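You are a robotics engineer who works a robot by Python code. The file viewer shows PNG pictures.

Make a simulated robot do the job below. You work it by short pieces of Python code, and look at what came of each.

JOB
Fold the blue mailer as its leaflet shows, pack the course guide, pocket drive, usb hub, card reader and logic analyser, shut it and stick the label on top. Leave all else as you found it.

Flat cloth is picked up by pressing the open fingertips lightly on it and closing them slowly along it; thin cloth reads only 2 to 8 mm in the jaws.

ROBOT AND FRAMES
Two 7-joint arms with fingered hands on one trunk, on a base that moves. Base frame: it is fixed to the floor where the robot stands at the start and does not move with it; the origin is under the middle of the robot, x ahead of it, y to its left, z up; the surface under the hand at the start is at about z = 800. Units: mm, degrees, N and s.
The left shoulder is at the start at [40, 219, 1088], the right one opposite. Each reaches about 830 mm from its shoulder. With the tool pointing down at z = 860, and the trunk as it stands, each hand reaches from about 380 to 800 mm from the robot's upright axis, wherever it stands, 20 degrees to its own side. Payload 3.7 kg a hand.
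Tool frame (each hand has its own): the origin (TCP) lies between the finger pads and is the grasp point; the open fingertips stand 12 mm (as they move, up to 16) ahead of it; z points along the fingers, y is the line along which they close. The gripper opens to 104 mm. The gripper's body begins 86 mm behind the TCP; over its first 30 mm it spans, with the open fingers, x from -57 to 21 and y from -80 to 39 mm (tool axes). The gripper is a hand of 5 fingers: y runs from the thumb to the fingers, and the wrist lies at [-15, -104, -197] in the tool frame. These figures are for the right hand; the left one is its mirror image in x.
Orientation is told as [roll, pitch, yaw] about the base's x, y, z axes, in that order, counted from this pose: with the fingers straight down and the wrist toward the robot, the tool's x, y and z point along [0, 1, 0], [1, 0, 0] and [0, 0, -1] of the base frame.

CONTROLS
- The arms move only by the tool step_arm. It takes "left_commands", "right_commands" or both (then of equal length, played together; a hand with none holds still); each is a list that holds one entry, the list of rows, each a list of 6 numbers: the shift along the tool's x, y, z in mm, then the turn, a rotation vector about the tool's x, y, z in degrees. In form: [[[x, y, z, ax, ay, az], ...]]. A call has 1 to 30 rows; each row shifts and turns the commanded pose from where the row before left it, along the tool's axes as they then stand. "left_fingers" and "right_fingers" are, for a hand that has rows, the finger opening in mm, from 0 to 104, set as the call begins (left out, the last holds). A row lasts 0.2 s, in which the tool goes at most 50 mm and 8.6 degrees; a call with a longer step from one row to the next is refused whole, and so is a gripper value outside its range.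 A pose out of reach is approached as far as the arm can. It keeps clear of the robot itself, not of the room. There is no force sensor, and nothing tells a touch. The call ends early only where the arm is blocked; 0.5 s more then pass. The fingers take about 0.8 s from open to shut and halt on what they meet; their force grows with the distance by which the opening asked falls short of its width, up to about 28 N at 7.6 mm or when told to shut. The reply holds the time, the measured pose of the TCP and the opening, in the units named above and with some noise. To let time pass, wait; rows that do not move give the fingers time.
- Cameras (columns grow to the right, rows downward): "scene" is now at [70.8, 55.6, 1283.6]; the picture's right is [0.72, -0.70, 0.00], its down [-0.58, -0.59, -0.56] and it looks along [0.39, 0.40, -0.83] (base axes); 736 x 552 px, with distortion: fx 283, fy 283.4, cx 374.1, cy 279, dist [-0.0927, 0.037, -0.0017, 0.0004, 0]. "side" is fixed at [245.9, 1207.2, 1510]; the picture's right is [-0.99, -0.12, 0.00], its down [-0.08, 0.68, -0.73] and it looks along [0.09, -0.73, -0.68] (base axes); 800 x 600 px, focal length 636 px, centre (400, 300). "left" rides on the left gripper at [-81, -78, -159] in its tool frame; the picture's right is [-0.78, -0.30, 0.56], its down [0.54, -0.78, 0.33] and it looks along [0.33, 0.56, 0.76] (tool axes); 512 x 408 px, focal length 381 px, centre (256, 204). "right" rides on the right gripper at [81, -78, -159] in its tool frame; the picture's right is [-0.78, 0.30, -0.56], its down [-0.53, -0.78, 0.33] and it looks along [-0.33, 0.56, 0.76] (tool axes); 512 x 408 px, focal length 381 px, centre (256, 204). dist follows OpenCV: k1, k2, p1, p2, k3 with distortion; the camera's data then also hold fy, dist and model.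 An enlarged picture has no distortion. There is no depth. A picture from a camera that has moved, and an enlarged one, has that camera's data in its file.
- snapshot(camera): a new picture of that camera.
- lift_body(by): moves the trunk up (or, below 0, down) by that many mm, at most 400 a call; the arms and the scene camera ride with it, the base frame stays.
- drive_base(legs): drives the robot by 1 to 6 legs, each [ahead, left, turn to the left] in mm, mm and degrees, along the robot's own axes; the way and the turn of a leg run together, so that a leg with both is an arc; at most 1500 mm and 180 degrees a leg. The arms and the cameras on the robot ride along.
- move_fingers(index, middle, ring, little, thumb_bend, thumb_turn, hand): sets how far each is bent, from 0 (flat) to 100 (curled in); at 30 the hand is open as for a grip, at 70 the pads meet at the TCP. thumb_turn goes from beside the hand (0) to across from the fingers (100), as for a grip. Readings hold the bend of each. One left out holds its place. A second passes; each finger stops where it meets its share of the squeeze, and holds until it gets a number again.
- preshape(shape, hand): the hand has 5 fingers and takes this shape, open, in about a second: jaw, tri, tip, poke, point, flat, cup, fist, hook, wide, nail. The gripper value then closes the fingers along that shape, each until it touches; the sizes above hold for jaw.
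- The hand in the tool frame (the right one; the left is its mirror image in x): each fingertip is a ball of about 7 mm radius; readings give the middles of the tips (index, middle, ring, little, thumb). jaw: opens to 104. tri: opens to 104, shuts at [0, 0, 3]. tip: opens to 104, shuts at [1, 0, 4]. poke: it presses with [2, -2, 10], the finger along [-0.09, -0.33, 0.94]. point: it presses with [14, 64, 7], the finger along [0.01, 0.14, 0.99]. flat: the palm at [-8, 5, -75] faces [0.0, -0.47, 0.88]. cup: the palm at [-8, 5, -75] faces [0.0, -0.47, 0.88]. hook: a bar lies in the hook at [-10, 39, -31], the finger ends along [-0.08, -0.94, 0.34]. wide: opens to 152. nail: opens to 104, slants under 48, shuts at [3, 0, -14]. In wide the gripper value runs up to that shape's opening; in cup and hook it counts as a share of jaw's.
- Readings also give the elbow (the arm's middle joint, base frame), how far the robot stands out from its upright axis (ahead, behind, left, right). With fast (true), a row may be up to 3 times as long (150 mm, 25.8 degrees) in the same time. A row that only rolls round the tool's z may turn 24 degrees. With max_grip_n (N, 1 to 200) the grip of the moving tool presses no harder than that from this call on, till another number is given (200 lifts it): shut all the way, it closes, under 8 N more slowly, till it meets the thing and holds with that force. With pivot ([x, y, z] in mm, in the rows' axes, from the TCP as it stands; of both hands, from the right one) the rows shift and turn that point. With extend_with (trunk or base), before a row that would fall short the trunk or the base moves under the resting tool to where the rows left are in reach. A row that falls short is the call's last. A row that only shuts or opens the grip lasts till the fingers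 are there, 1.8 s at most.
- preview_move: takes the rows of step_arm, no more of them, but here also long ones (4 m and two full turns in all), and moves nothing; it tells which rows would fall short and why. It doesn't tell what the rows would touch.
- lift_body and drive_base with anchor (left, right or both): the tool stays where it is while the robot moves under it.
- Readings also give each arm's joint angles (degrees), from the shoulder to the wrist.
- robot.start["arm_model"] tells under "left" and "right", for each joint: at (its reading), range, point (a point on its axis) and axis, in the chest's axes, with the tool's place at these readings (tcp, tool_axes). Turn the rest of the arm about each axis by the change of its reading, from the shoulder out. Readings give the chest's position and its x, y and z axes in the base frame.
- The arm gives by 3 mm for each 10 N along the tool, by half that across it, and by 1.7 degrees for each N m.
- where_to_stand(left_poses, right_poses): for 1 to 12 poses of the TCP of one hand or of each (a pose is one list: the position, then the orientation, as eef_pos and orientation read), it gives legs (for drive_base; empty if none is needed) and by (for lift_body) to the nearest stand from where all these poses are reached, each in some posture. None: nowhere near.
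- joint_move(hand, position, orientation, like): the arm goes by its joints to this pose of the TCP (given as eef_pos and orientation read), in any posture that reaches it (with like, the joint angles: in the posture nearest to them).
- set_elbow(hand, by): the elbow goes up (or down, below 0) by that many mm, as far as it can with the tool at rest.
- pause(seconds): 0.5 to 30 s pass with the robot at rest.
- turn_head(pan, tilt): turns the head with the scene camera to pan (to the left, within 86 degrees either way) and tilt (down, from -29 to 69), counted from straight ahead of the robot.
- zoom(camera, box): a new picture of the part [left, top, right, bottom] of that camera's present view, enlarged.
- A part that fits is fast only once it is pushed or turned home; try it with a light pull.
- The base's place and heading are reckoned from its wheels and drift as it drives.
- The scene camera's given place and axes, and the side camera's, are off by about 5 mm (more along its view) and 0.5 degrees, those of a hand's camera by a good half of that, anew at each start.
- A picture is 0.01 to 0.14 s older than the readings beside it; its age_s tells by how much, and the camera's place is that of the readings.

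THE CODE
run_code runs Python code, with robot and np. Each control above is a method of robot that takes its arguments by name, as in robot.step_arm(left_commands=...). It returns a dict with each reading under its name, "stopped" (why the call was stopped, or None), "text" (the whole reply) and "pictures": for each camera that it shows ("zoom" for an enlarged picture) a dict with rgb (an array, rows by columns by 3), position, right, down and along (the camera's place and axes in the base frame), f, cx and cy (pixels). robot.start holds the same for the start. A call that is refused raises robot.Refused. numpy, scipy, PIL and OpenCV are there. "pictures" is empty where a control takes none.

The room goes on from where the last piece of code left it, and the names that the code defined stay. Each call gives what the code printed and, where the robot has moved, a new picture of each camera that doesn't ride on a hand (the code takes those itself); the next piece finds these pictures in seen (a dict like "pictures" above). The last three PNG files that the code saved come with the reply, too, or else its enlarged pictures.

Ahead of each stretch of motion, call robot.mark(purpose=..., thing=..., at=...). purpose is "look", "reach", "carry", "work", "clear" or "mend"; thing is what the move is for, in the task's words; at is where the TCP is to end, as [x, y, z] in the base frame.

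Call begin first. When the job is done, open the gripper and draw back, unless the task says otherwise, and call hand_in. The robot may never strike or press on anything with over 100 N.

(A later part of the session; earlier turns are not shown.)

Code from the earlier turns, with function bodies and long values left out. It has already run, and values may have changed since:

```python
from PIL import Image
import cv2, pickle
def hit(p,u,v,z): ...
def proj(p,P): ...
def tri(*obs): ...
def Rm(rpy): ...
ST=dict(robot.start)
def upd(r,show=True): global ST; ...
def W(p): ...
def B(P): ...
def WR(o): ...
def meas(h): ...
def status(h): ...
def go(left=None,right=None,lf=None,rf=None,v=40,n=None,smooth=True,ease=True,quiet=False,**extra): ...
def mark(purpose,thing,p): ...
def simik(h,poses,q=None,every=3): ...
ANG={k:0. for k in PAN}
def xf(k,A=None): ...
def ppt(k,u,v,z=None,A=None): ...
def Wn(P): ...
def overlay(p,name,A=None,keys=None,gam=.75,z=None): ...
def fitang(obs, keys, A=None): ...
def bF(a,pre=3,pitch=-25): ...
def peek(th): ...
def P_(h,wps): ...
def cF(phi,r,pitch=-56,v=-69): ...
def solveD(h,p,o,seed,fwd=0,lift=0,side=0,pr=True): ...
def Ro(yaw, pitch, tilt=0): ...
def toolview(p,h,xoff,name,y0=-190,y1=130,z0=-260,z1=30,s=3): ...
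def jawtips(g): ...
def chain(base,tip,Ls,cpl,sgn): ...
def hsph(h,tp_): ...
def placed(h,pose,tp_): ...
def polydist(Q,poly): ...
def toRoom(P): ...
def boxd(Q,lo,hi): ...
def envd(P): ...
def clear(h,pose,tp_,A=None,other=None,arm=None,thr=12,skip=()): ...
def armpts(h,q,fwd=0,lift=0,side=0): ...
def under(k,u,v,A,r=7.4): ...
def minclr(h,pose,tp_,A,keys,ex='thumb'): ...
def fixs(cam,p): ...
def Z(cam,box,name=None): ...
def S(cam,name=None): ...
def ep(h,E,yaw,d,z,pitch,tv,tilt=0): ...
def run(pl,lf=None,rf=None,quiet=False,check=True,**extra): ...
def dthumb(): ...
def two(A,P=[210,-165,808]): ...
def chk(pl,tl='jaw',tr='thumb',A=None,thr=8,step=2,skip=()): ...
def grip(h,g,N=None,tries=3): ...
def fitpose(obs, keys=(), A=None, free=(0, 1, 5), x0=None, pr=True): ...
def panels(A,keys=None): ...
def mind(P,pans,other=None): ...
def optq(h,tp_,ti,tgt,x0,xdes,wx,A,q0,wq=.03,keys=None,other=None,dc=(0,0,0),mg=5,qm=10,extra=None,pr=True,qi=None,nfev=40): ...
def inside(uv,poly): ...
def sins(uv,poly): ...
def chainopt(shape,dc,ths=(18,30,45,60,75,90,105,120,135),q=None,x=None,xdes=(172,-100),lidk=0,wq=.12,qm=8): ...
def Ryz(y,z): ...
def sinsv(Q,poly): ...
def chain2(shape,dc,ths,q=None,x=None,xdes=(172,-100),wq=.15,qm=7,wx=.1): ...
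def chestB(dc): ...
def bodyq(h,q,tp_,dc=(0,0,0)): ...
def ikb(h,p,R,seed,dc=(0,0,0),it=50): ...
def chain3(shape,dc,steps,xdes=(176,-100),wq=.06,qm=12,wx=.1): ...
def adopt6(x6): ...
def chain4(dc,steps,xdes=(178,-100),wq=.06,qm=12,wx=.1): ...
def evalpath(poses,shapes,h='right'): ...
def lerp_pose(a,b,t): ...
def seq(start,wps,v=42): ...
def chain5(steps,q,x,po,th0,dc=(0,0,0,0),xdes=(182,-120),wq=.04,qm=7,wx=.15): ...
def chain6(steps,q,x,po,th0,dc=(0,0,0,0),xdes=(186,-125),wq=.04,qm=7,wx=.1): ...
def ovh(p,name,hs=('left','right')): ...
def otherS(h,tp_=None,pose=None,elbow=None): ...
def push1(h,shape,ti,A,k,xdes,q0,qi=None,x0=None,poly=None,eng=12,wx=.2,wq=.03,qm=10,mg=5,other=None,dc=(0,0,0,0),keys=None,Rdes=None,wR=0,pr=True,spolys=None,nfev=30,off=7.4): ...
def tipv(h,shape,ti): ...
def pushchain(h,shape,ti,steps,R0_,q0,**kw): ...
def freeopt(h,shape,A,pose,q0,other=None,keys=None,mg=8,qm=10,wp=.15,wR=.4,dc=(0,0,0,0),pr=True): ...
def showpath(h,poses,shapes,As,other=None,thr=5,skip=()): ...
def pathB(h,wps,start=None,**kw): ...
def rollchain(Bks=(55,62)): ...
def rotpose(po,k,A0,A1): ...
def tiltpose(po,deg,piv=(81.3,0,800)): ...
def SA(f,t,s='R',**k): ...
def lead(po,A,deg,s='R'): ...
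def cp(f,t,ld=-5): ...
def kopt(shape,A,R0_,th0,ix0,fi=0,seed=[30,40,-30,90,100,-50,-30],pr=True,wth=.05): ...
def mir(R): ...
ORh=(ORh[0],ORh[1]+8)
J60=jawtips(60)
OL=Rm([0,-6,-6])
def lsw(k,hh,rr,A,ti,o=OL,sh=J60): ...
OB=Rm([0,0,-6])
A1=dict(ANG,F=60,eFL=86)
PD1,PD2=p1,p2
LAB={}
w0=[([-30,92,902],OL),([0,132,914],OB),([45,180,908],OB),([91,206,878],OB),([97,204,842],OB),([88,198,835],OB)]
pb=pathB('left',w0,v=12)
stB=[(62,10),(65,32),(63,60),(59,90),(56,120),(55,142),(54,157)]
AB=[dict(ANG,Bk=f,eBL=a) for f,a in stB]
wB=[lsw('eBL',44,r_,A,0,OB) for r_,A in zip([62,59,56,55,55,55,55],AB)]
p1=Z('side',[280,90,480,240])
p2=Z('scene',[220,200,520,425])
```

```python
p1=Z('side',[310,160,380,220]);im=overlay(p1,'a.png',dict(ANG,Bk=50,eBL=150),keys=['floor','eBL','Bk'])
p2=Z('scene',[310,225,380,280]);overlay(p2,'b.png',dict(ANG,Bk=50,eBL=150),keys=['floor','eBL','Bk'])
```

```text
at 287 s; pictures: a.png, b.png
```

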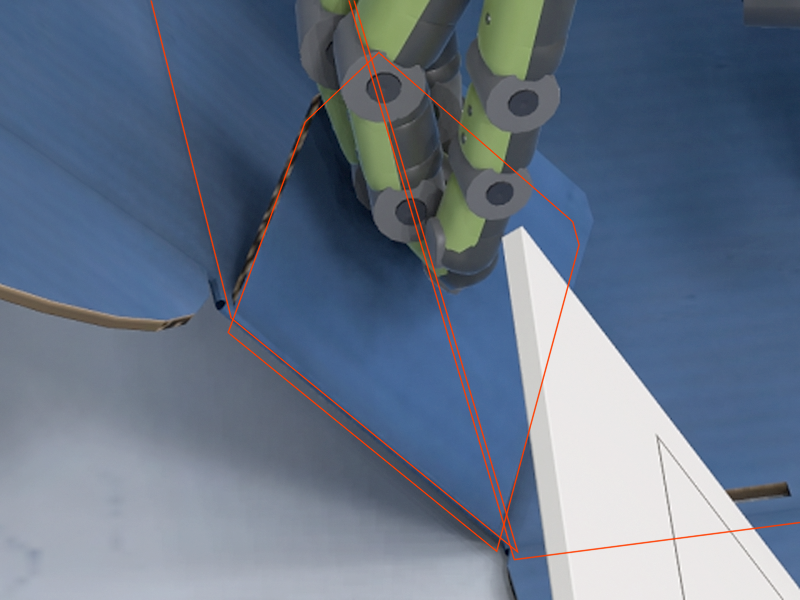

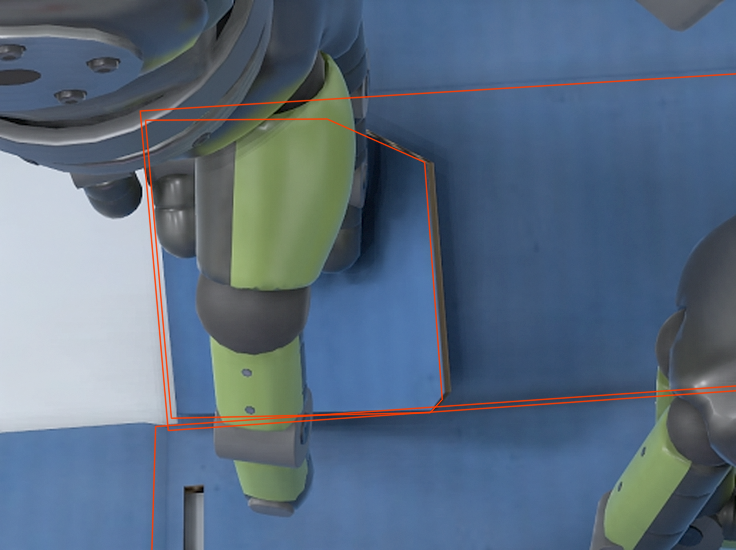

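```python
A2=dict(ANG,Bk=48.5,eBL=160)
w=lsw('eBL',44,55,A2,0,OB);print(w[0],clear('left',w,J60,A2,thr=8))
go(left=[w],v=12)
p1=Z('side',[310,160,380,220]);im=overlay(p1,'a.png',A2,keys=['floor','eBL','Bk'],z=800)
p2=Z('scene',[310,225,380,280]);overlay(p2,'b.png',A2,keys=['floor','eBL','Bk'],z=800)
```

```text
[ 53.6  84.7 857. ] {'eBL:indextip': 1, 'eBL:index': 2, 'eBL:middletip': 5, 'eBL:middle': 6}
left: tcp[ 53.8  86.3 859.3] rpy[-0.1  0.1 -6. ] d(meas-cmd)[0.1 1.5 2.3] dang[-0.1  0.1 -0. ] gap 59.9 q[ 102.   26. -112.   95.   61.  -62.   82.] elbow[-159.  374. 1139.]
   index [ 89.7  76.7 855.2] mid [ 92.4  92.7 856.9] thumb [ 17.3  90.4 856.5] | tool [-5.8, 36.7, 4.0] [0.3, -36.7, 2.9]
at 290 s; pictures: scene, side, a.png, b.png
```

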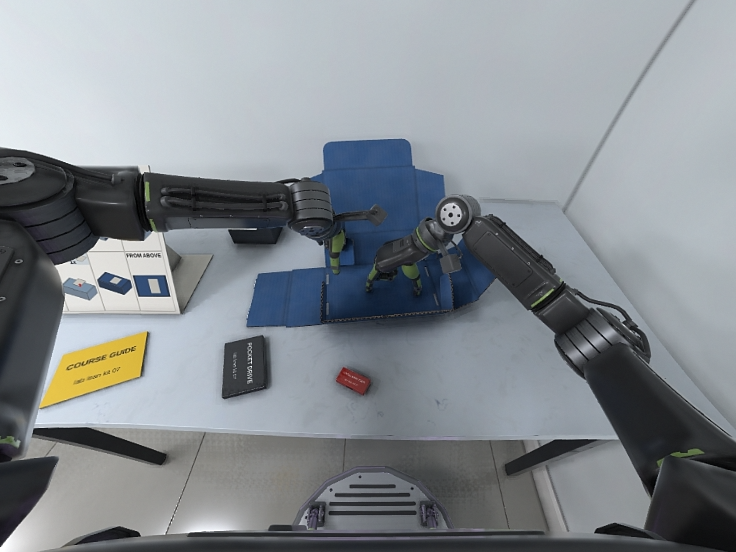

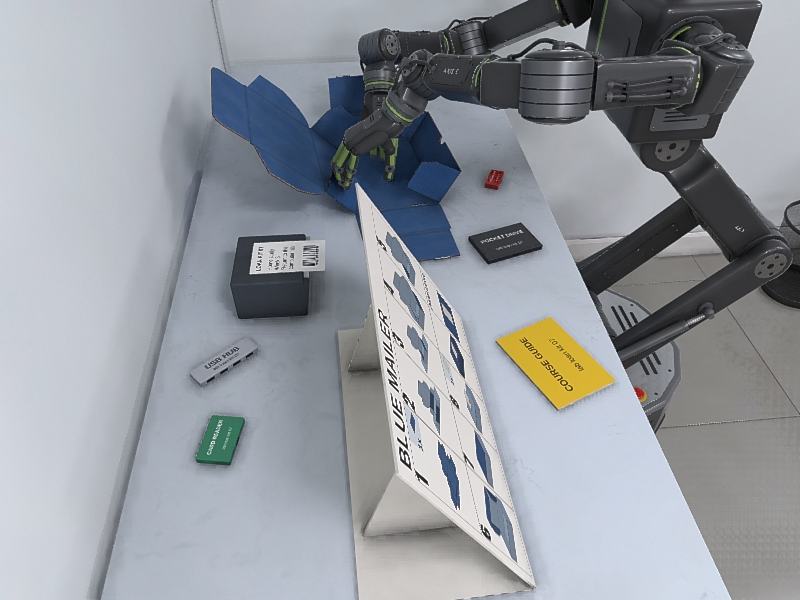

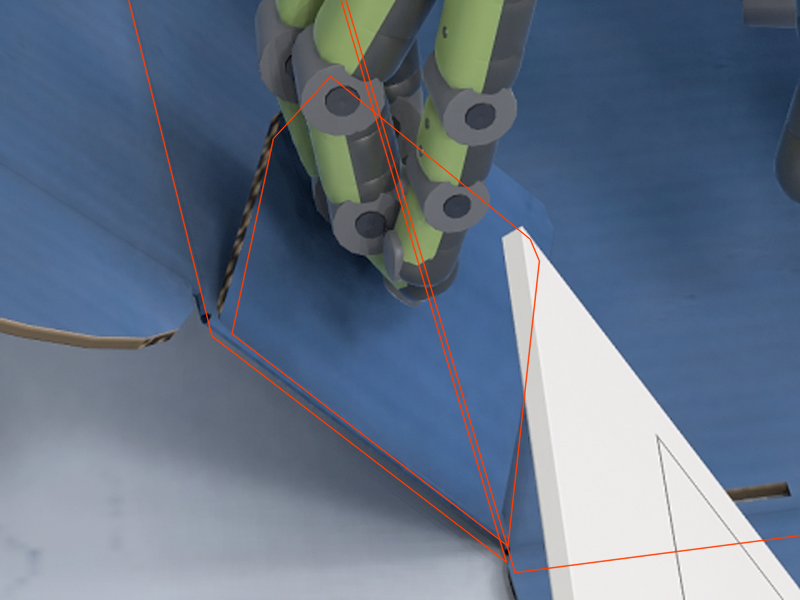

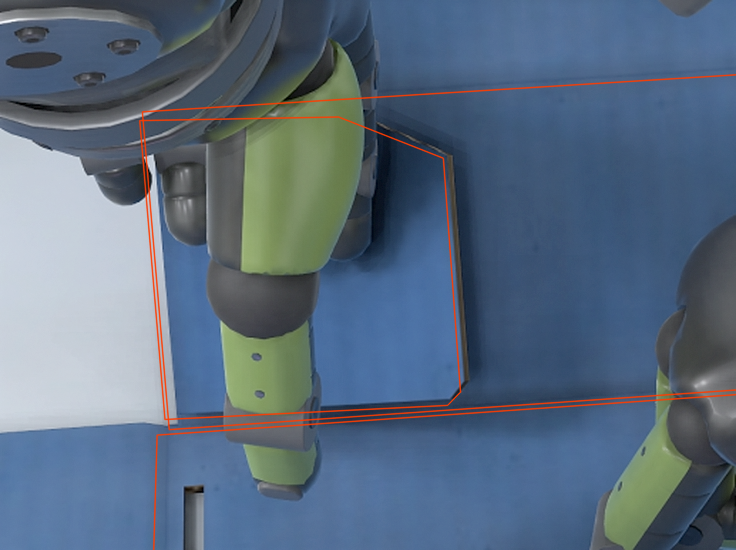

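```python
OD=Rm([0,-8,22])
w0=[([38,98,890],Rm([0,-1,-2])),([15,98,922],Rm([0,-5,10])),([-2,91,918],OD)]
A3=dict(ANG,Bk=52,eBL=88)
pb=pathB('left',w0,v=12);showpath('left',pb,J60,A3,other=otherS('right'),thr=7)
simik('left',[(W(p),WR(R)) for p,R in pb],every=4)
mark('reach','left back ear and front wall (hold the walls upright)',w0[-1][0])
go(left=w0,v=32)
r=upd(robot.move_fingers(hand='left',index=15,middle=15,ring=15,little=15,thumb_bend=3,thumb_turn=100))
status('left');print(ST['left_fingertips'],{k:v for k,v in ST.items() if 'bend' in k or 'finger' in k and 'left' in k})
p1=Z('side',[280,90,480,240]);overlay(p1,'a.png',A3,keys=['floor','F','eFL','eBL','Bk']);PA=p1
p2=Z('scene',[280,200,440,340]);overlay(p2,'b.png',A3,keys=['floor','F','eFL','eBL','Bk']);PB=p2
p3=S('left');overlay(p3,'c.png',A3,keys=['floor','F','eFL','eBL','Bk']);PC=p3
```

```text
0 [ 52.  87. 861.] {'eBL:little': -7, 'eBL:littletip': -7, 'eBL:ringtip': 6, 'eBL:ring': 6}
1 [ 48.  90. 869.] {'eBL:little': -4, 'eBL:littletip': -4, 'eBL:ring': 2, 'eBL:ringtip': 3}
2 [ 44.  94. 879.] {'eBL:ringtip': -2, 'eBL:ring': -2, 'eBL:littletip': 0, 'eBL:little': 4}
3 [ 39.  98. 888.] {'eBL:ringtip': -6, 'eBL:ring': -3}
4 [ 34.  99. 896.] {'eBL:ringtip': -3, 'eBL:ring': 4}
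5 [ 30. 100. 904.] {'eBL:ringtip': 3}
0 tcp [ 52.  87. 861.] err 0 m 46 [  94.   28. -101.   96.   55.  -69.   78.] elb [-154.  382. 1105.] wr [ -51.  112. 1058.]
4 tcp [ 34.  99. 896.] err 0 m 33 [ 90.  31. -90. 103.  52. -82.  80.] elb [-159.  396. 1092.] wr [ -75.  114. 1090.]
8 tcp [ 19.  99. 920.] err 0 m 27 [ 97.  29. -95. 107.  54. -88.  93.] elb [-156.  385. 1126.] wr [-101.   97. 1109.]
12 tcp [  6.  95. 922.] err 0 m 23 [ 102.   25. -102.  108.   57.  -92.  106.] elb [-153.  363. 1151.] wr [-119.   75. 1106.]
16 tcp [ -2.  91. 918.] err 0 m 21 [ 106.   20. -106.  107.   60.  -94.  115.] elb [-152.  340. 1168.] wr [-129.   56. 1099.]
left: tcp[ -3.2  91.9 918.7] rpy[-0.  -8.2 21.8] d(meas-cmd)[-1.2  0.9  0.7] dang[ 0.1 -0.2 -0.2] gap 59.9 q[ 110.   19. -110.  107.   62.  -91.  117.] elbow[-156.  338. 1186.]
   index [ 33.2 100.2 920. ] mid [ 27.9 115.6 921.8] thumb [-36.7  78.9 910.6] | tool [-5.8, 36.7, 4.0] [0.3, -36.7, 2.9]
left: tcp[ -3.2  92.  918.9] rpy[-0.1 -8.2 21.8] d(meas-cmd)[-1.2  1.   0.9] dang[-0.  -0.2 -0.2] gap 140.6 q[ 110.   19. -110.  107.   62.  -91.  117.] elbow[-156.  338. 1186.]
   index [ 72.  113.1 937.7] mid [ 66.2 131.5 932.6] thumb [-74.1  62.1 914.9] | tool [-8.3, 79.5, -7.5] [-1.5, -76.7, -7.0]
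[[-8.3, 79.5, -7.5], [10.9, 80.2, -2.3], [29.2, 76.0, -7.3], [43.6, 51.6, -15.9], [-1.5, -76.7, -7.0]] {'left_finger_gap': 140.6, 'left_bend': [15.0, 18.0, 18.0, 36.0, 5.0, 95.0], 'left_fingertips': [[-8.3, 79.5, -7.5], [10.9, 80.2, -2.3], [29.2, 76.0, -7.3], [43.6, 51.6, -15.9], [-1.5, -76.7, -7.0]], 'right_bend': [37.0, 93.0, 95.0, 96.0, 38.0, 97.0]}
at 294 s; pictures: scene, side, a.png, b.png, c.png
```

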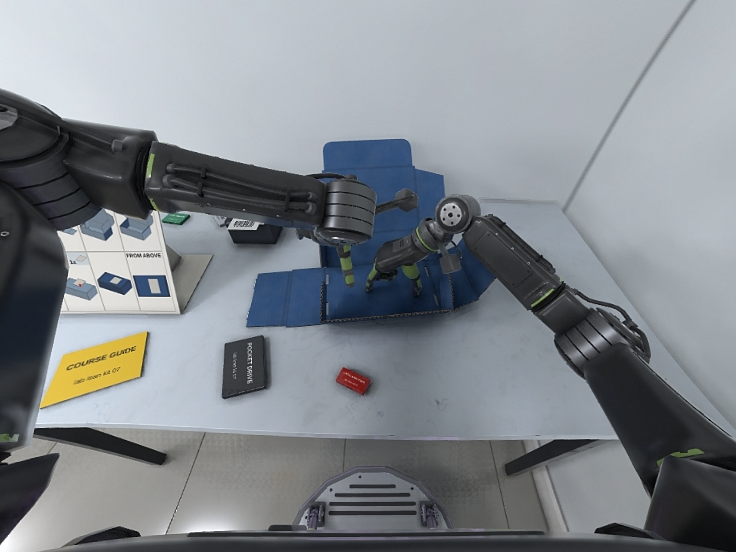

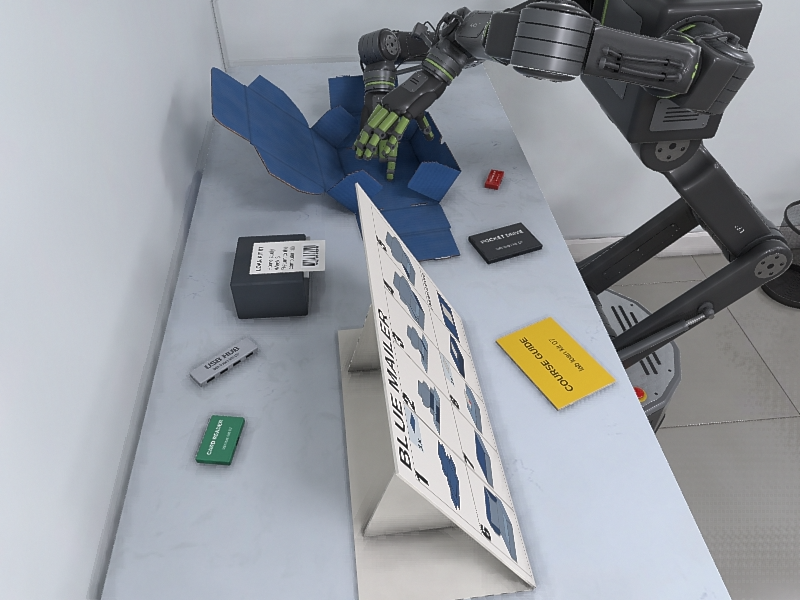

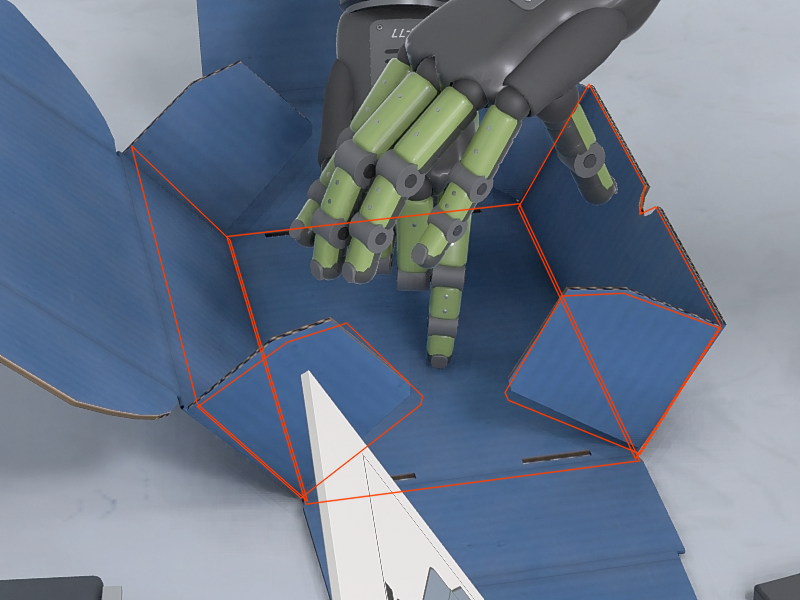

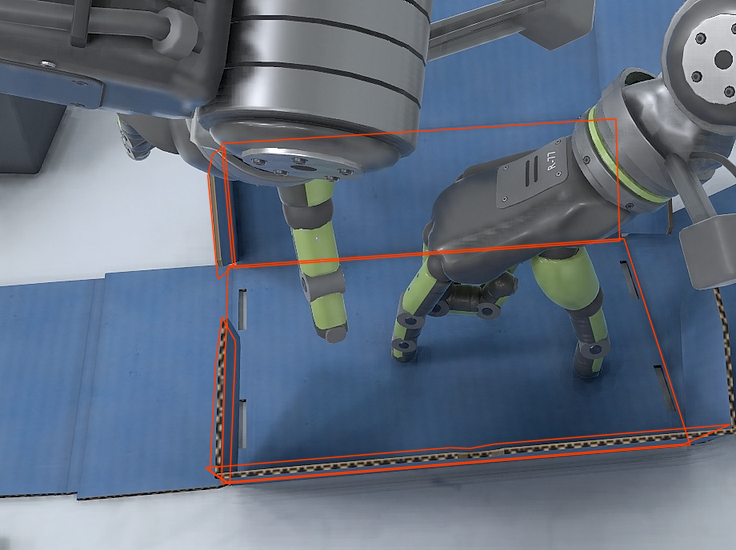

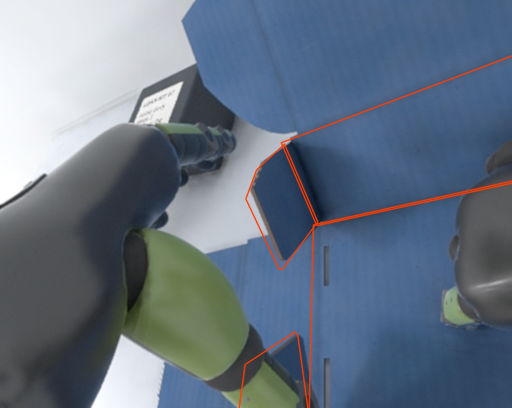

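```python
A3=dict(ANG,Bk=48.5,eBL=90)
PA=Z('side',[335,155,395,200]);overlay(PA,'a.png',A3,keys=['floor','eBL','Bk'],z=801.5)
PC=Z('left',[205,115,365,275]);overlay(PC,'b.png',A3,keys=['floor','eBL','Bk'],z=801.5,gam=.6)
PB=Z('scene',[305,225,355,275]);overlay(PB,'c.png',A3,keys=['floor','eBL','Bk'],z=801.5,gam=.6)
print(PC['rgb'].shape,PB['rgb'].shape)
```

```text
(408, 512, 3) (550, 736, 3)
at 297 s; pictures: a.png, b.png, c.png
```

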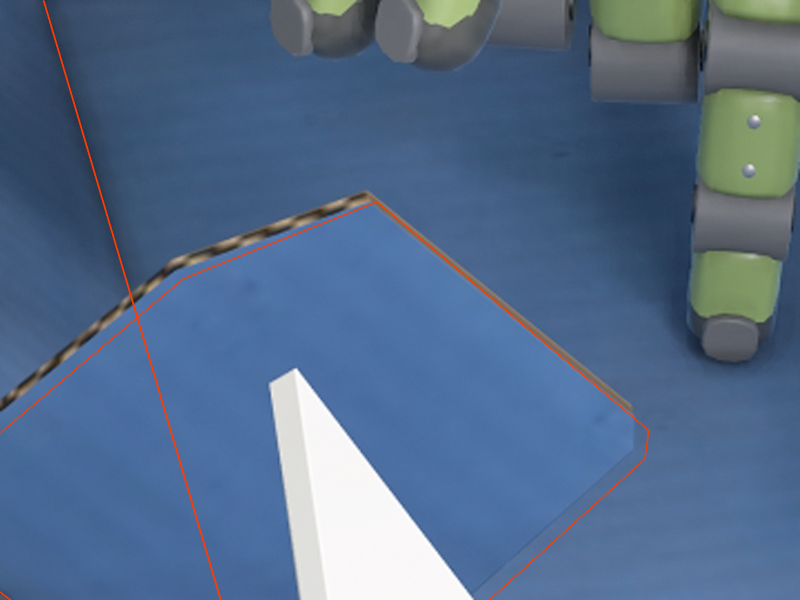

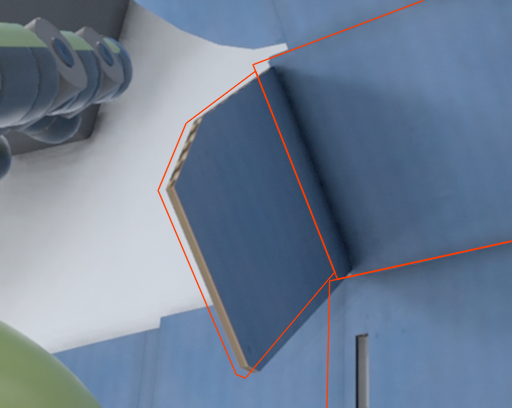

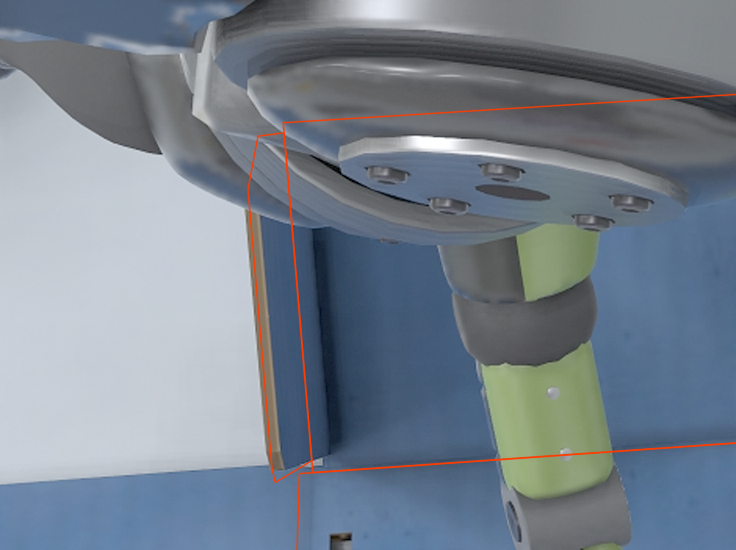

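```python
for n,obs in [('tipcorner',[(PA,371,197),(PC,171,188)]),('topcorner',[(PA,174,262),(PC,198,120)]),('low',[(PA,631,408),(PC,247,367),(PB,275,452)])]:
    X,res=tri(*obs);print(n,B(X),res)
for uv in [(142,200.5),(153.5,175),(87,200.5)]: print(ppt('eBL',*uv,801.5,A3))
m=meas('left');T=m[0]+np.array(ST['left_fingertips'])@m[1].T
print(proj(PC,T),7.2*PC['f']/np.linalg.norm(T[0]-PC['position']));print(proj(PA,T))
print('slot',B(hit(PC,363,335,803)),B(hit(PB,342,534,803)),'corner',B(hit(PC,350,273,803)),B(hit(PB,329,456,803)))
```

```text
tipcorner [ 64.  120.1 896.8] [0.1, 0.1]
topcorner [ 90.6 119.2 889.5] [0.4, 0.4]
low [ 29.1 120.9 858.5] [0.5, 1.8, 1.8]
[ 63.9 123.5 898. ]
[ 90.6 123.5 889.7]
[ 27.4 123.5 856.8]
[[ 92.4  70. ]
 [ 46.4 123.9]
 [-18.3 170.5]
 [-70.7 271.1]
 [318.5 835.6]] 30.436429751523445
[[ 289.9  -94.8]
 [ 359.3    4.8]
 [ 464.9   24.7]
 [ 689.7  -19.4]
 [1261.5 -245.6]]
slot [ 58.3 112.9 803. ] [ 60.1 116.5 803. ] corner [ 81.5 117.8 803. ] [ 84.6 119.6 803. ]
at 297 s; pictures: none, as the robot has not moved
```

```python
status('right')
m=meas('right');T=m[0]+np.array(ST['right_fingertips'])@m[1].T;print(proj(PA,T[:1]))
SL=[(u,s*120) for s in(1,-1) for u in(-60,-26,26,60)]
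def ovs(p,name,A=None,keys=None,z=803,gam=.7):
    im=overlay(p,None,A,keys,gam,z)
    for u,v in SL:
        a=proj(p,Wn([[u,v,803]]))[0];cv2.circle(im,(int(a[0]*8),int(a[1]*8)),16,(255,255,0),-1,cv2.LINE_AA,3)
    Image.fromarray(im).save(name)
PA=Z('side',[345,180,465,270]);ovs(PA,'a.png',A3,['floor','oL','sL','iL','F'])
PB=Z('scene',[240,250,350,335]);ovs(PB,'b.png',A3,['floor','oL','sL','iL','F'])
PC=Z('scene',[400,220,510,325]);ovs(PC,'c.png',A3,['floor','oR','sR','iR','F','eFR'])
```

```text
right: tcp[-12.3 -27.7 812.4] rpy[-0.3 -0.8 80. ] d(meas-cmd)[-0.3  5.3  4.4] dang[ 0.7 -0.4 -0. ] gap 83.3 q[ 57.  23. -50.  82.  80. -78. -42.] elbow[-254. -290.  935.]
   index [ -4.5  20.8 809.6] mid [ -4.7 -33.4 859.2] thumb [-25.  -81.9 810.4] | tool [0.8, 49.0, 3.5] [3.1, -55.7, 1.2]
[[725.1 303. ]]
at 300 s; pictures: a.png, b.png, c.png
```

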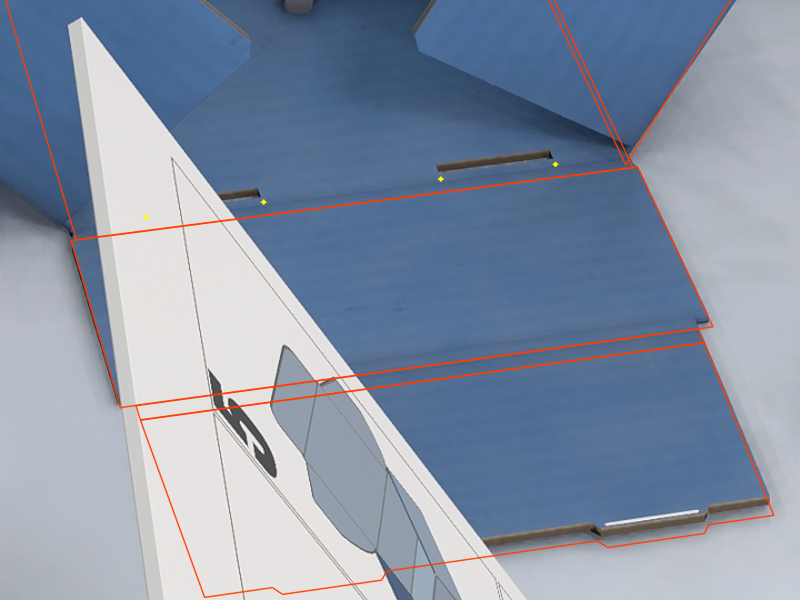

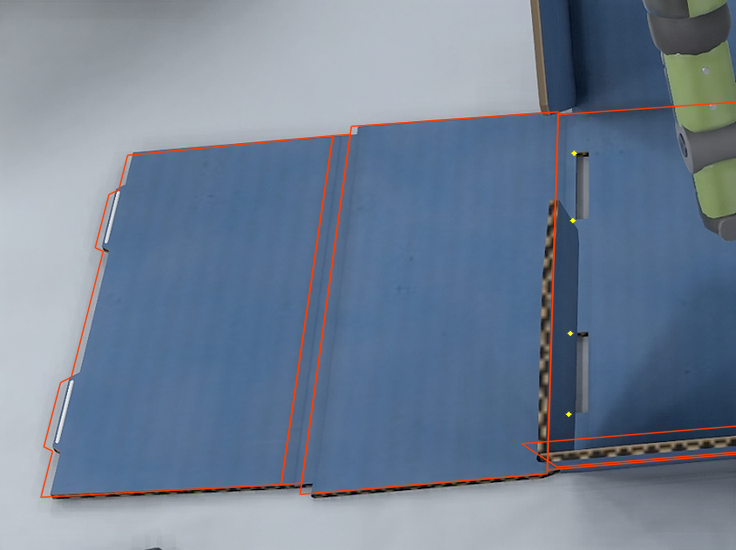

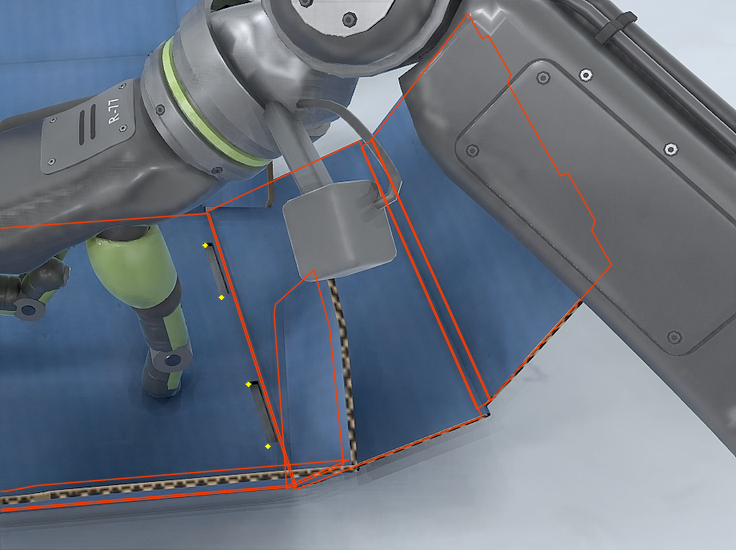

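```python
obs=[(PA,(767,497),'iL',(-75.7,287.3)),(PA,(708,319),'oL',(-82.8,205)),(PA,(438,168),'floor',(-26,120)),(PA,(551,155),'floor',(-60,120)),(PA,(260,193),'floor',(26,120)),
(PB,(134,153),'iL',(75.7,287.3)),(PB,(52,495),'iL',(-75.7,287.3)),(PB,(358,127),'oL',(82.8,205)),(PB,(312,493),'oL',(-82.8,205)),(PB,(583,153),'floor',(60,120)),(PB,(582,218),'floor',(26,120)),
(PC,(210,244),'floor',(60,-120)),(PC,(225,293),'floor',(26,-120)),(PC,(253,381),'floor',(-26,-120)),(PC,(274,441),'floor',(-60,-120))]
Xe=[W([64,120.1,896.8]),W([90.6,119.2,889.5])]
x6,_,_=fitpose(obs);adopt6(x6);print([B(X) for X in Xe])
ANG.update(Bk=48.5,eBL=89,eFL=92,F=61)
status('left');status('right')
TL=(np.array(ST['left_fingertips'])*[-1,1,1]).round(1).tolist();print(TL)
OD=Rm([0,-8,10]);ti=np.array(ST['left_fingertips'][0])
def earball(Bk,r):
    h=72.2-(r-51.5)*11.5/25.5
    n=np.array([25.5,11.5]);n/=np.linalg.norm(n)
    return ppt('eBL',81.3+h+7.2*n[0],123.5+r+7.2*n[1],801.5,dict(ANG,Bk=Bk))
AD=[];wD=[]
for Bk,r_ in [(48.5,69),(56,68.3),(64,67.5),(72,66.8),(80,66),(86,65.5),(91,65)]:
    b=earball(Bk,r_);w=(b-OD@ti,OD);wD.append(w);AD.append(dict(ANG,Bk=Bk));print(Bk,b,w[0],'thumb',w[0]+OD@np.array(ST['left_fingertips'][4]))
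showpath('left',wD,TL,AD,other=otherS('right'),thr=8)
q=np.array(ST['left_joint angles'])
for w in wD[::3]:
    q,e,mg,_=ikb('left',w[0],w[1],q);print(np.round(w[0]),np.round(q),round(e,1),round(mg))
```

```text
pose [ 1.1 -3.4  0.   0.   0.   0.3] {} res [ 0.9  2.3  0.1 -0.2 -0.6  1.2 -0.2  0.5 -0.2  0.7  0.4  0.8  0.1  0.6  0.3 -0.7 -0.1 -0.1 -0.4 -0.6 -0.2  0.2  0.2 -1.   1.   0.4  0.9 -0.4  0.4  0.5]
FR {'C': array([413.1,  89.8,   0. ]), 'Y': np.float64(19.904029877808032)}
[array([ 63.6, 123.2, 896.8]), array([ 90.2, 122.1, 889.5])]
left: tcp[ -3.8  95.4 918.9] rpy[-0.1 -8.2 21.5] d(meas-cmd)[-1.2  1.   0.9] dang[-0.  -0.2 -0.2] gap 140.6 q[ 110.   19. -110.  107.   62.  -91.  117.] elbow[-156.  342. 1186.]
   index [ 71.5 116.2 937.7] mid [ 65.8 134.5 932.6] thumb [-74.8  65.9 914.9] | tool [-8.3, 79.5, -7.5] [-1.5, -76.7, -7.0]
right: tcp[-13.5 -24.2 812.4] rpy[-0.3 -0.8 79.7] d(meas-cmd)[-0.3  5.3  4.4] dang[ 0.7 -0.4 -0. ] gap 83.3 q[ 57.  23. -50.  82.  80. -78. -42.] elbow[-257. -286.  935.]
   index [ -5.5  24.2 809.6] mid [ -5.9 -30.  859.2] thumb [-26.5 -78.4 810.4] | tool [0.8, 49.0, 3.5] [3.1, -55.7, 1.2]
[[8.3, 79.5, -7.5], [-10.9, 80.2, -2.3], [-29.2, 76.0, -7.3], [-43.6, 51.6, -15.9], [1.5, -76.7, -7.0]]
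48.5 [ 74.4 124.8 902.3] [ -3.6 119.4 883.8] thumb [-79.1 104.6 880. ]
56 [ 62.  124.7 900.4] [-15.9 119.4 881.9] thumb [-91.4 104.6 878.1]
64 [ 49.3 124.7 896.7] [-28.6 119.4 878.2] thumb [-104.1  104.6  874.5]
72 [ 37.2 124.7 891.4] [-40.8 119.4 872.9] thumb [-116.3  104.6  869.2]
80 [ 25.9 124.7 884.6] [-52.  119.4 866.1] thumb [-127.5  104.6  862.4]
86 [ 18.1 124.7 878.5] [-59.9 119.4 860.1] thumb [-135.4  104.5  856.3]
91 [ 12.1 124.7 873. ] [-65.9 119.4 854.5] thumb [-141.3  104.5  850.7]
0 [ -4. 119. 884.] {'eBL:indextip': 0, 'eBL:index': 3, 'eFL:thumb': 7}
1 [-16. 119. 882.] {'eBL:indextip': 0, 'eBL:index': 4}
2 [-29. 119. 878.] {'eBL:indextip': 0, 'eBL:index': 5, 'F:thumbtip': 7}
3 [-41. 119. 873.] {'F:thumbtip': -7, 'F:thumb': -2, 'eBL:indextip': 0, 'eBL:index': 6}
4 [-52. 119. 866.] {'F:thumb': -2, 'eBL:indextip': 0, 'F:thumbtip': 2, 'eBL:index': 6}
5 [-60. 119. 860.] {'eBL:indextip': 0, 'F:thumb': 4, 'eBL:index': 7}
6 [-66. 119. 854.] {'eBL:indextip': 0, 'F:thumb': 6, 'eBL:index': 7}
[ -4. 119. 884.] [  95.   31. -100.  115.   46.  -90.  103.] 0.0 25
[-41. 119. 873.] [  94.   31. -102.  122.   45.  -94.  109.] 0.0 21
[-66. 119. 854.] [  92.   30. -103.  126.   42.  -97.  114.] 0.0 18
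at 300 s; pictures: none, as the robot has not moved
```

```python
ANG.update(eBL=90.4)
AD=[];wD=[]
for Bk,r_,pt in [(48.5,69,-1),(56,68.3,0),(64,67.5,1),(72,66.8,2),(80,66,2),(86,65.5,-1),(91,65,-8)]:
    o=Rm([0,pt,10]);b=earball(Bk,r_);w=(b-o@ti,o);wD.append(w);AD.append(dict(ANG,Bk=Bk));print(Bk,b,w[0],'thumb',w[0]+o@np.array(ST['left_fingertips'][4]))
showpath('left',wD,TL,AD,other=otherS('right'),thr=8,skip=('eBL',))
w=(wD[0][0]+[1,-.7,4],wD[0][1])
go(left=[w],v=22)
A3=dict(ANG)
PC=Z('left',[40,20,240,180]);overlay(PC,'a.png',A3,keys=['floor','eBL','Bk'],z=801.5,gam=.6)
PA=Z('side',[335,150,395,195]);overlay(PA,'b.png',A3,keys=['floor','eBL','Bk'],z=801.5)
m=meas('left');T=m[0]+np.array(ST['left_fingertips'])@m[1].T;print(proj(PC,T[:1]),proj(PA,T[:2]))
```

```text
48.5 [ 74.4 123.  902.3] [ -5.2 117.4 893.4] thumb [-80.6 102.6 899. ]
56 [ 62.  123.  900.4] [-17.7 117.4 892.9] thumb [-93.  102.6 899.9]
64 [ 49.3 123.  896.7] [-30.5 117.4 890.6] thumb [-105.7  102.6  898.9]
72 [ 37.2 123.  891.4] [-42.8 117.3 886.7] thumb [-117.8  102.6  896.4]
80 [ 25.9 123.  884.6] [-54.  117.4 879.9] thumb [-129.   102.6  889.6]
86 [ 18.1 123.  878.5] [-61.5 117.4 869.7] thumb [-136.9  102.6  875.3]
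91 [ 12.1 123.  873. ] [-65.9 117.7 854.5] thumb [-141.4  102.9  850.7]
6 [-66. 118. 854.] {'F:thumb': 7}
left: tcp[ -5.4 116.4 899. ] rpy[ 0.  -0.9  9.8] d(meas-cmd)[-1.2 -0.2  1.6] dang[-0.   0.1 -0.2] gap 141.4 q[ 109.   28. -111.  110.   63.  -78.  103.] elbow[-166.  390. 1176.]
   index [ 75.  121.  908.3] mid [ 75.5 142.  903.2] thumb [-80.8 101.9 904.8] | tool [-9.2, 80.2, -8.0] [-1.5, -76.7, -7.0]
[[467.1 307. ]] [[280.2 189.8]
 [306.4 305.2]]
at 303 s; pictures: scene, side, a.png, b.png
```

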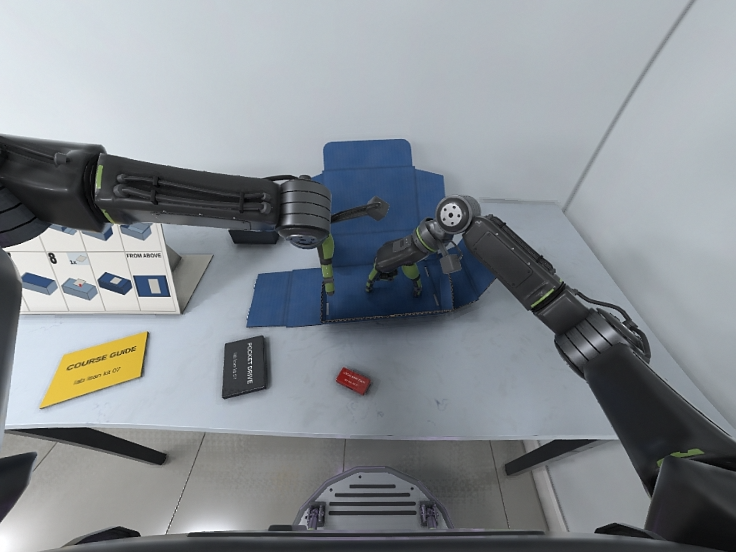

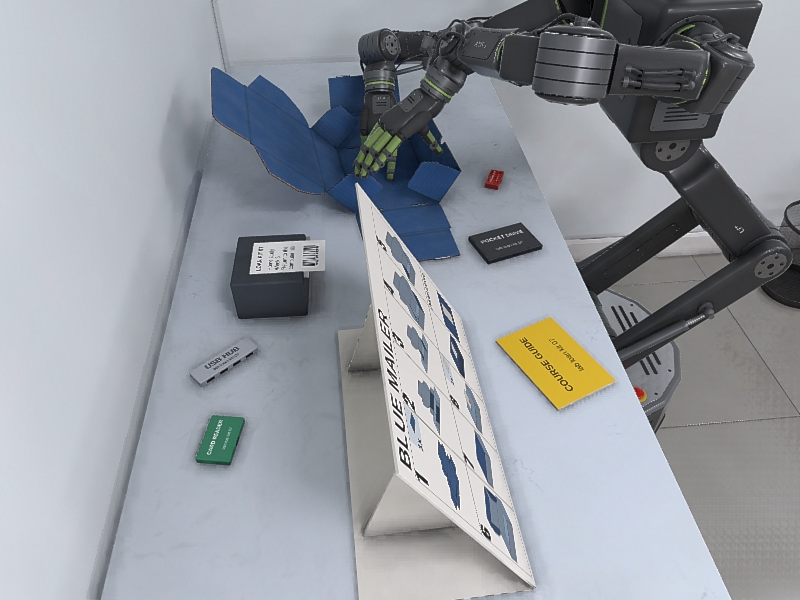

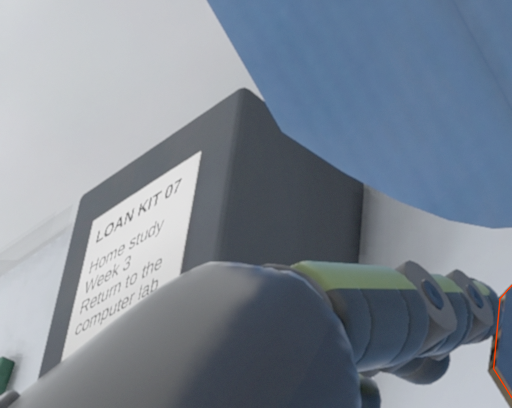

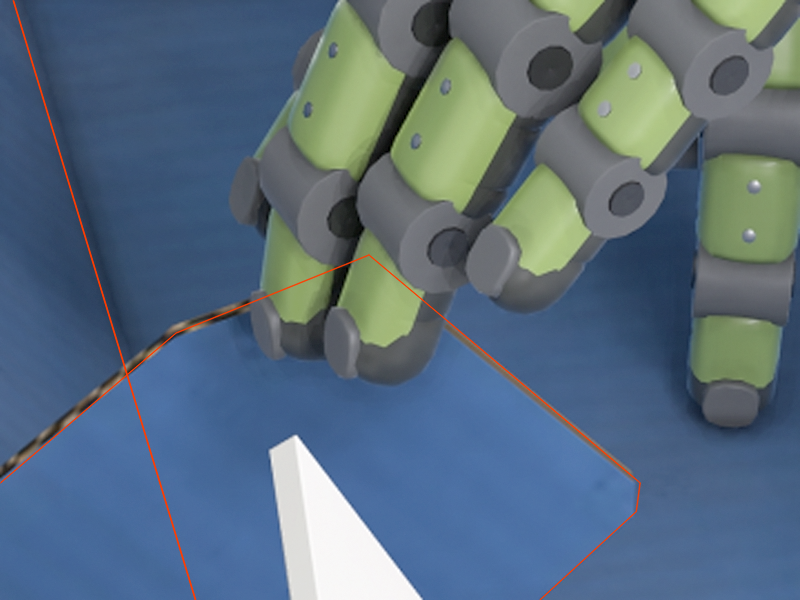

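```python
ti=np.array([-9.,80,-7.8])
AD=[];wD=[]
for Bk,r_,pt in [(48.5,69,-1),(56,68.3,0),(64,67.5,1),(72,66.8,2),(80,66,2),(86,65.5,-1),(90.5,65,-8)]:
    o=Rm([0,pt,10]);b=earball(Bk,r_);w=(b-o@ti+[0,0,-1.5],o);wD.append(w);AD.append(dict(ANG,Bk=Bk))
mark('work','back wall of the mailer (press its left ear down)',wD[-1][0])
go(left=wD,v=13)
ANG.update(Bk=90)
PC=Z('left',[120,60,360,252]);overlay(PC,'a.png',ANG,keys=['floor','eBL','Bk'],z=801.5,gam=.6)
PA=Z('side',[300,100,480,235]);overlay(PA,'b.png',ANG,keys=['floor','eBL','Bk','F','eBR','eFR','oR','iR'],z=801.5)
```

```text
left: tcp[-65.7 118.4 853.4] rpy[ 0.  -7.7  9.9] d(meas-cmd)[0.1 0.  0.2] dang[-0.1  0.3 -0.1] gap 151.0 q[ 104.   25. -117.  125.   48.  -88.  123.] elbow[-157.  375. 1153.]
   index [ 19.5 122.8 880.7] mid [ 14.1 143.9 867.5] thumb [-141.2  103.7  850.1] | tool [-10.3, 87.5, -15.7] [-1.5, -76.7, -7.0]
at 306 s; pictures: scene, side, a.png, b.png
```

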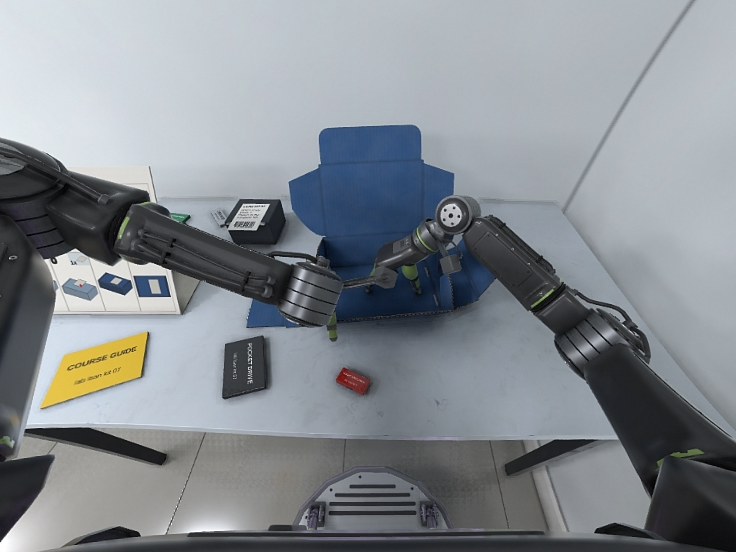

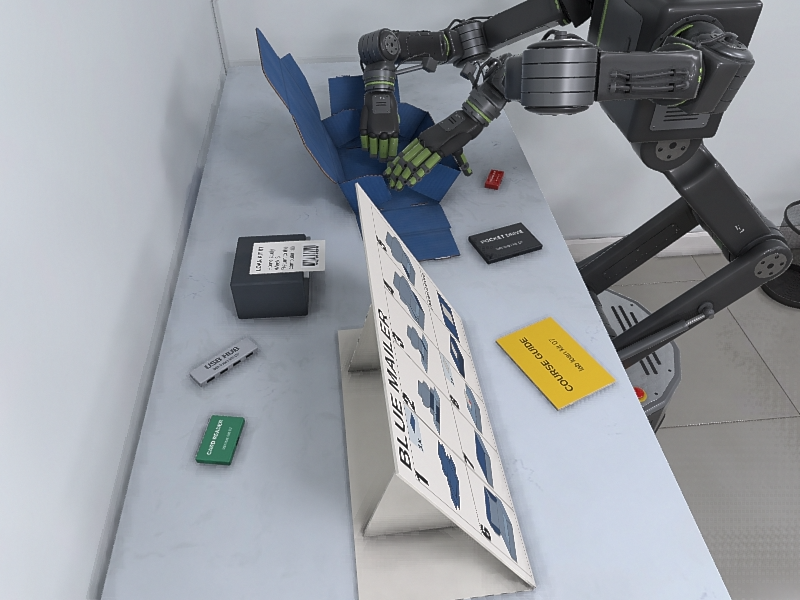

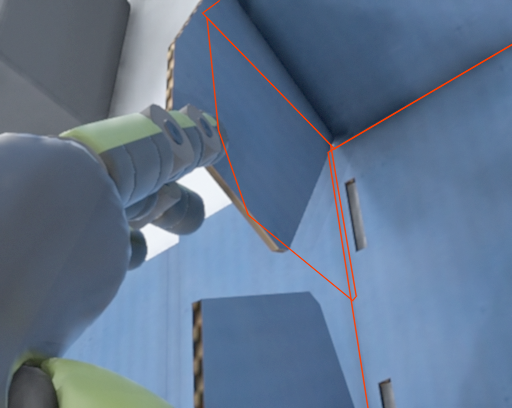

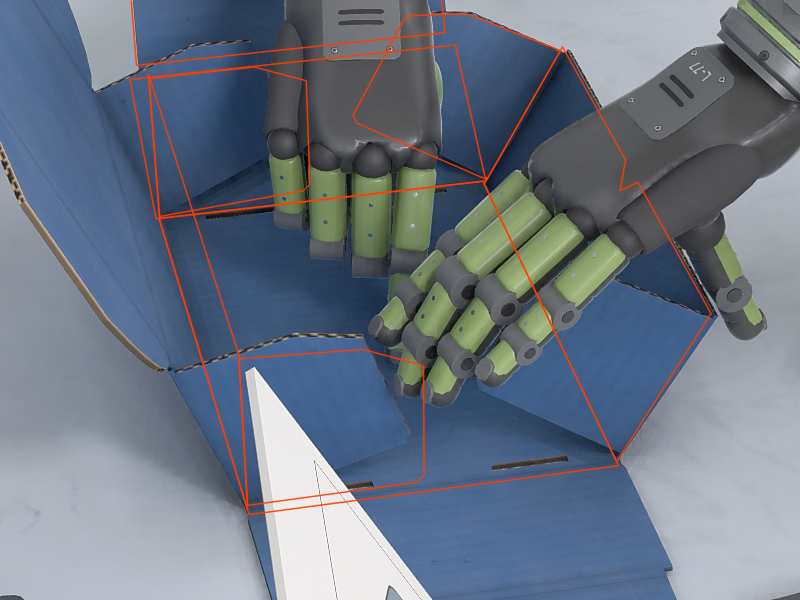

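```python
PA=Z('side',[335,150,415,210]);overlay(PA,'a.png',dict(ANG,Bk=68),keys=['floor','eBL','Bk'],z=801.5)
PC=Z('left',[150,70,330,214]);overlay(PC,'b.png',dict(ANG,Bk=68),keys=['floor','eBL','Bk'],z=801.5,gam=.6)
kw={'left_commands':[[[0.]*6]]}
pv=robot.preview_move(**kw);print({k:v for k,v in pv.items() if 'left_' in k})
print(ST['left_bend'],ST['left_fingertips'])
m=meas('left');T=m[0]+np.array(ST['left_fingertips'])@m[1].T;print(proj(PC,T[:1]),proj(PA,T[:2]))
```

```text
{}
[7.0, 15.0, 15.0, 14.0, 4.0, 95.0] [[-10.3, 87.5, -15.7], [11.4, 84.1, -2.9], [28.9, 79.4, -9.4], [48.5, 67.7, -26.0], [-1.5, -76.7, -7.0]]
[[186.5 159.4]] [[519.8 244. ]
 [573.9 364.2]]
at 309 s; pictures: scene, side, a.png, b.png
```

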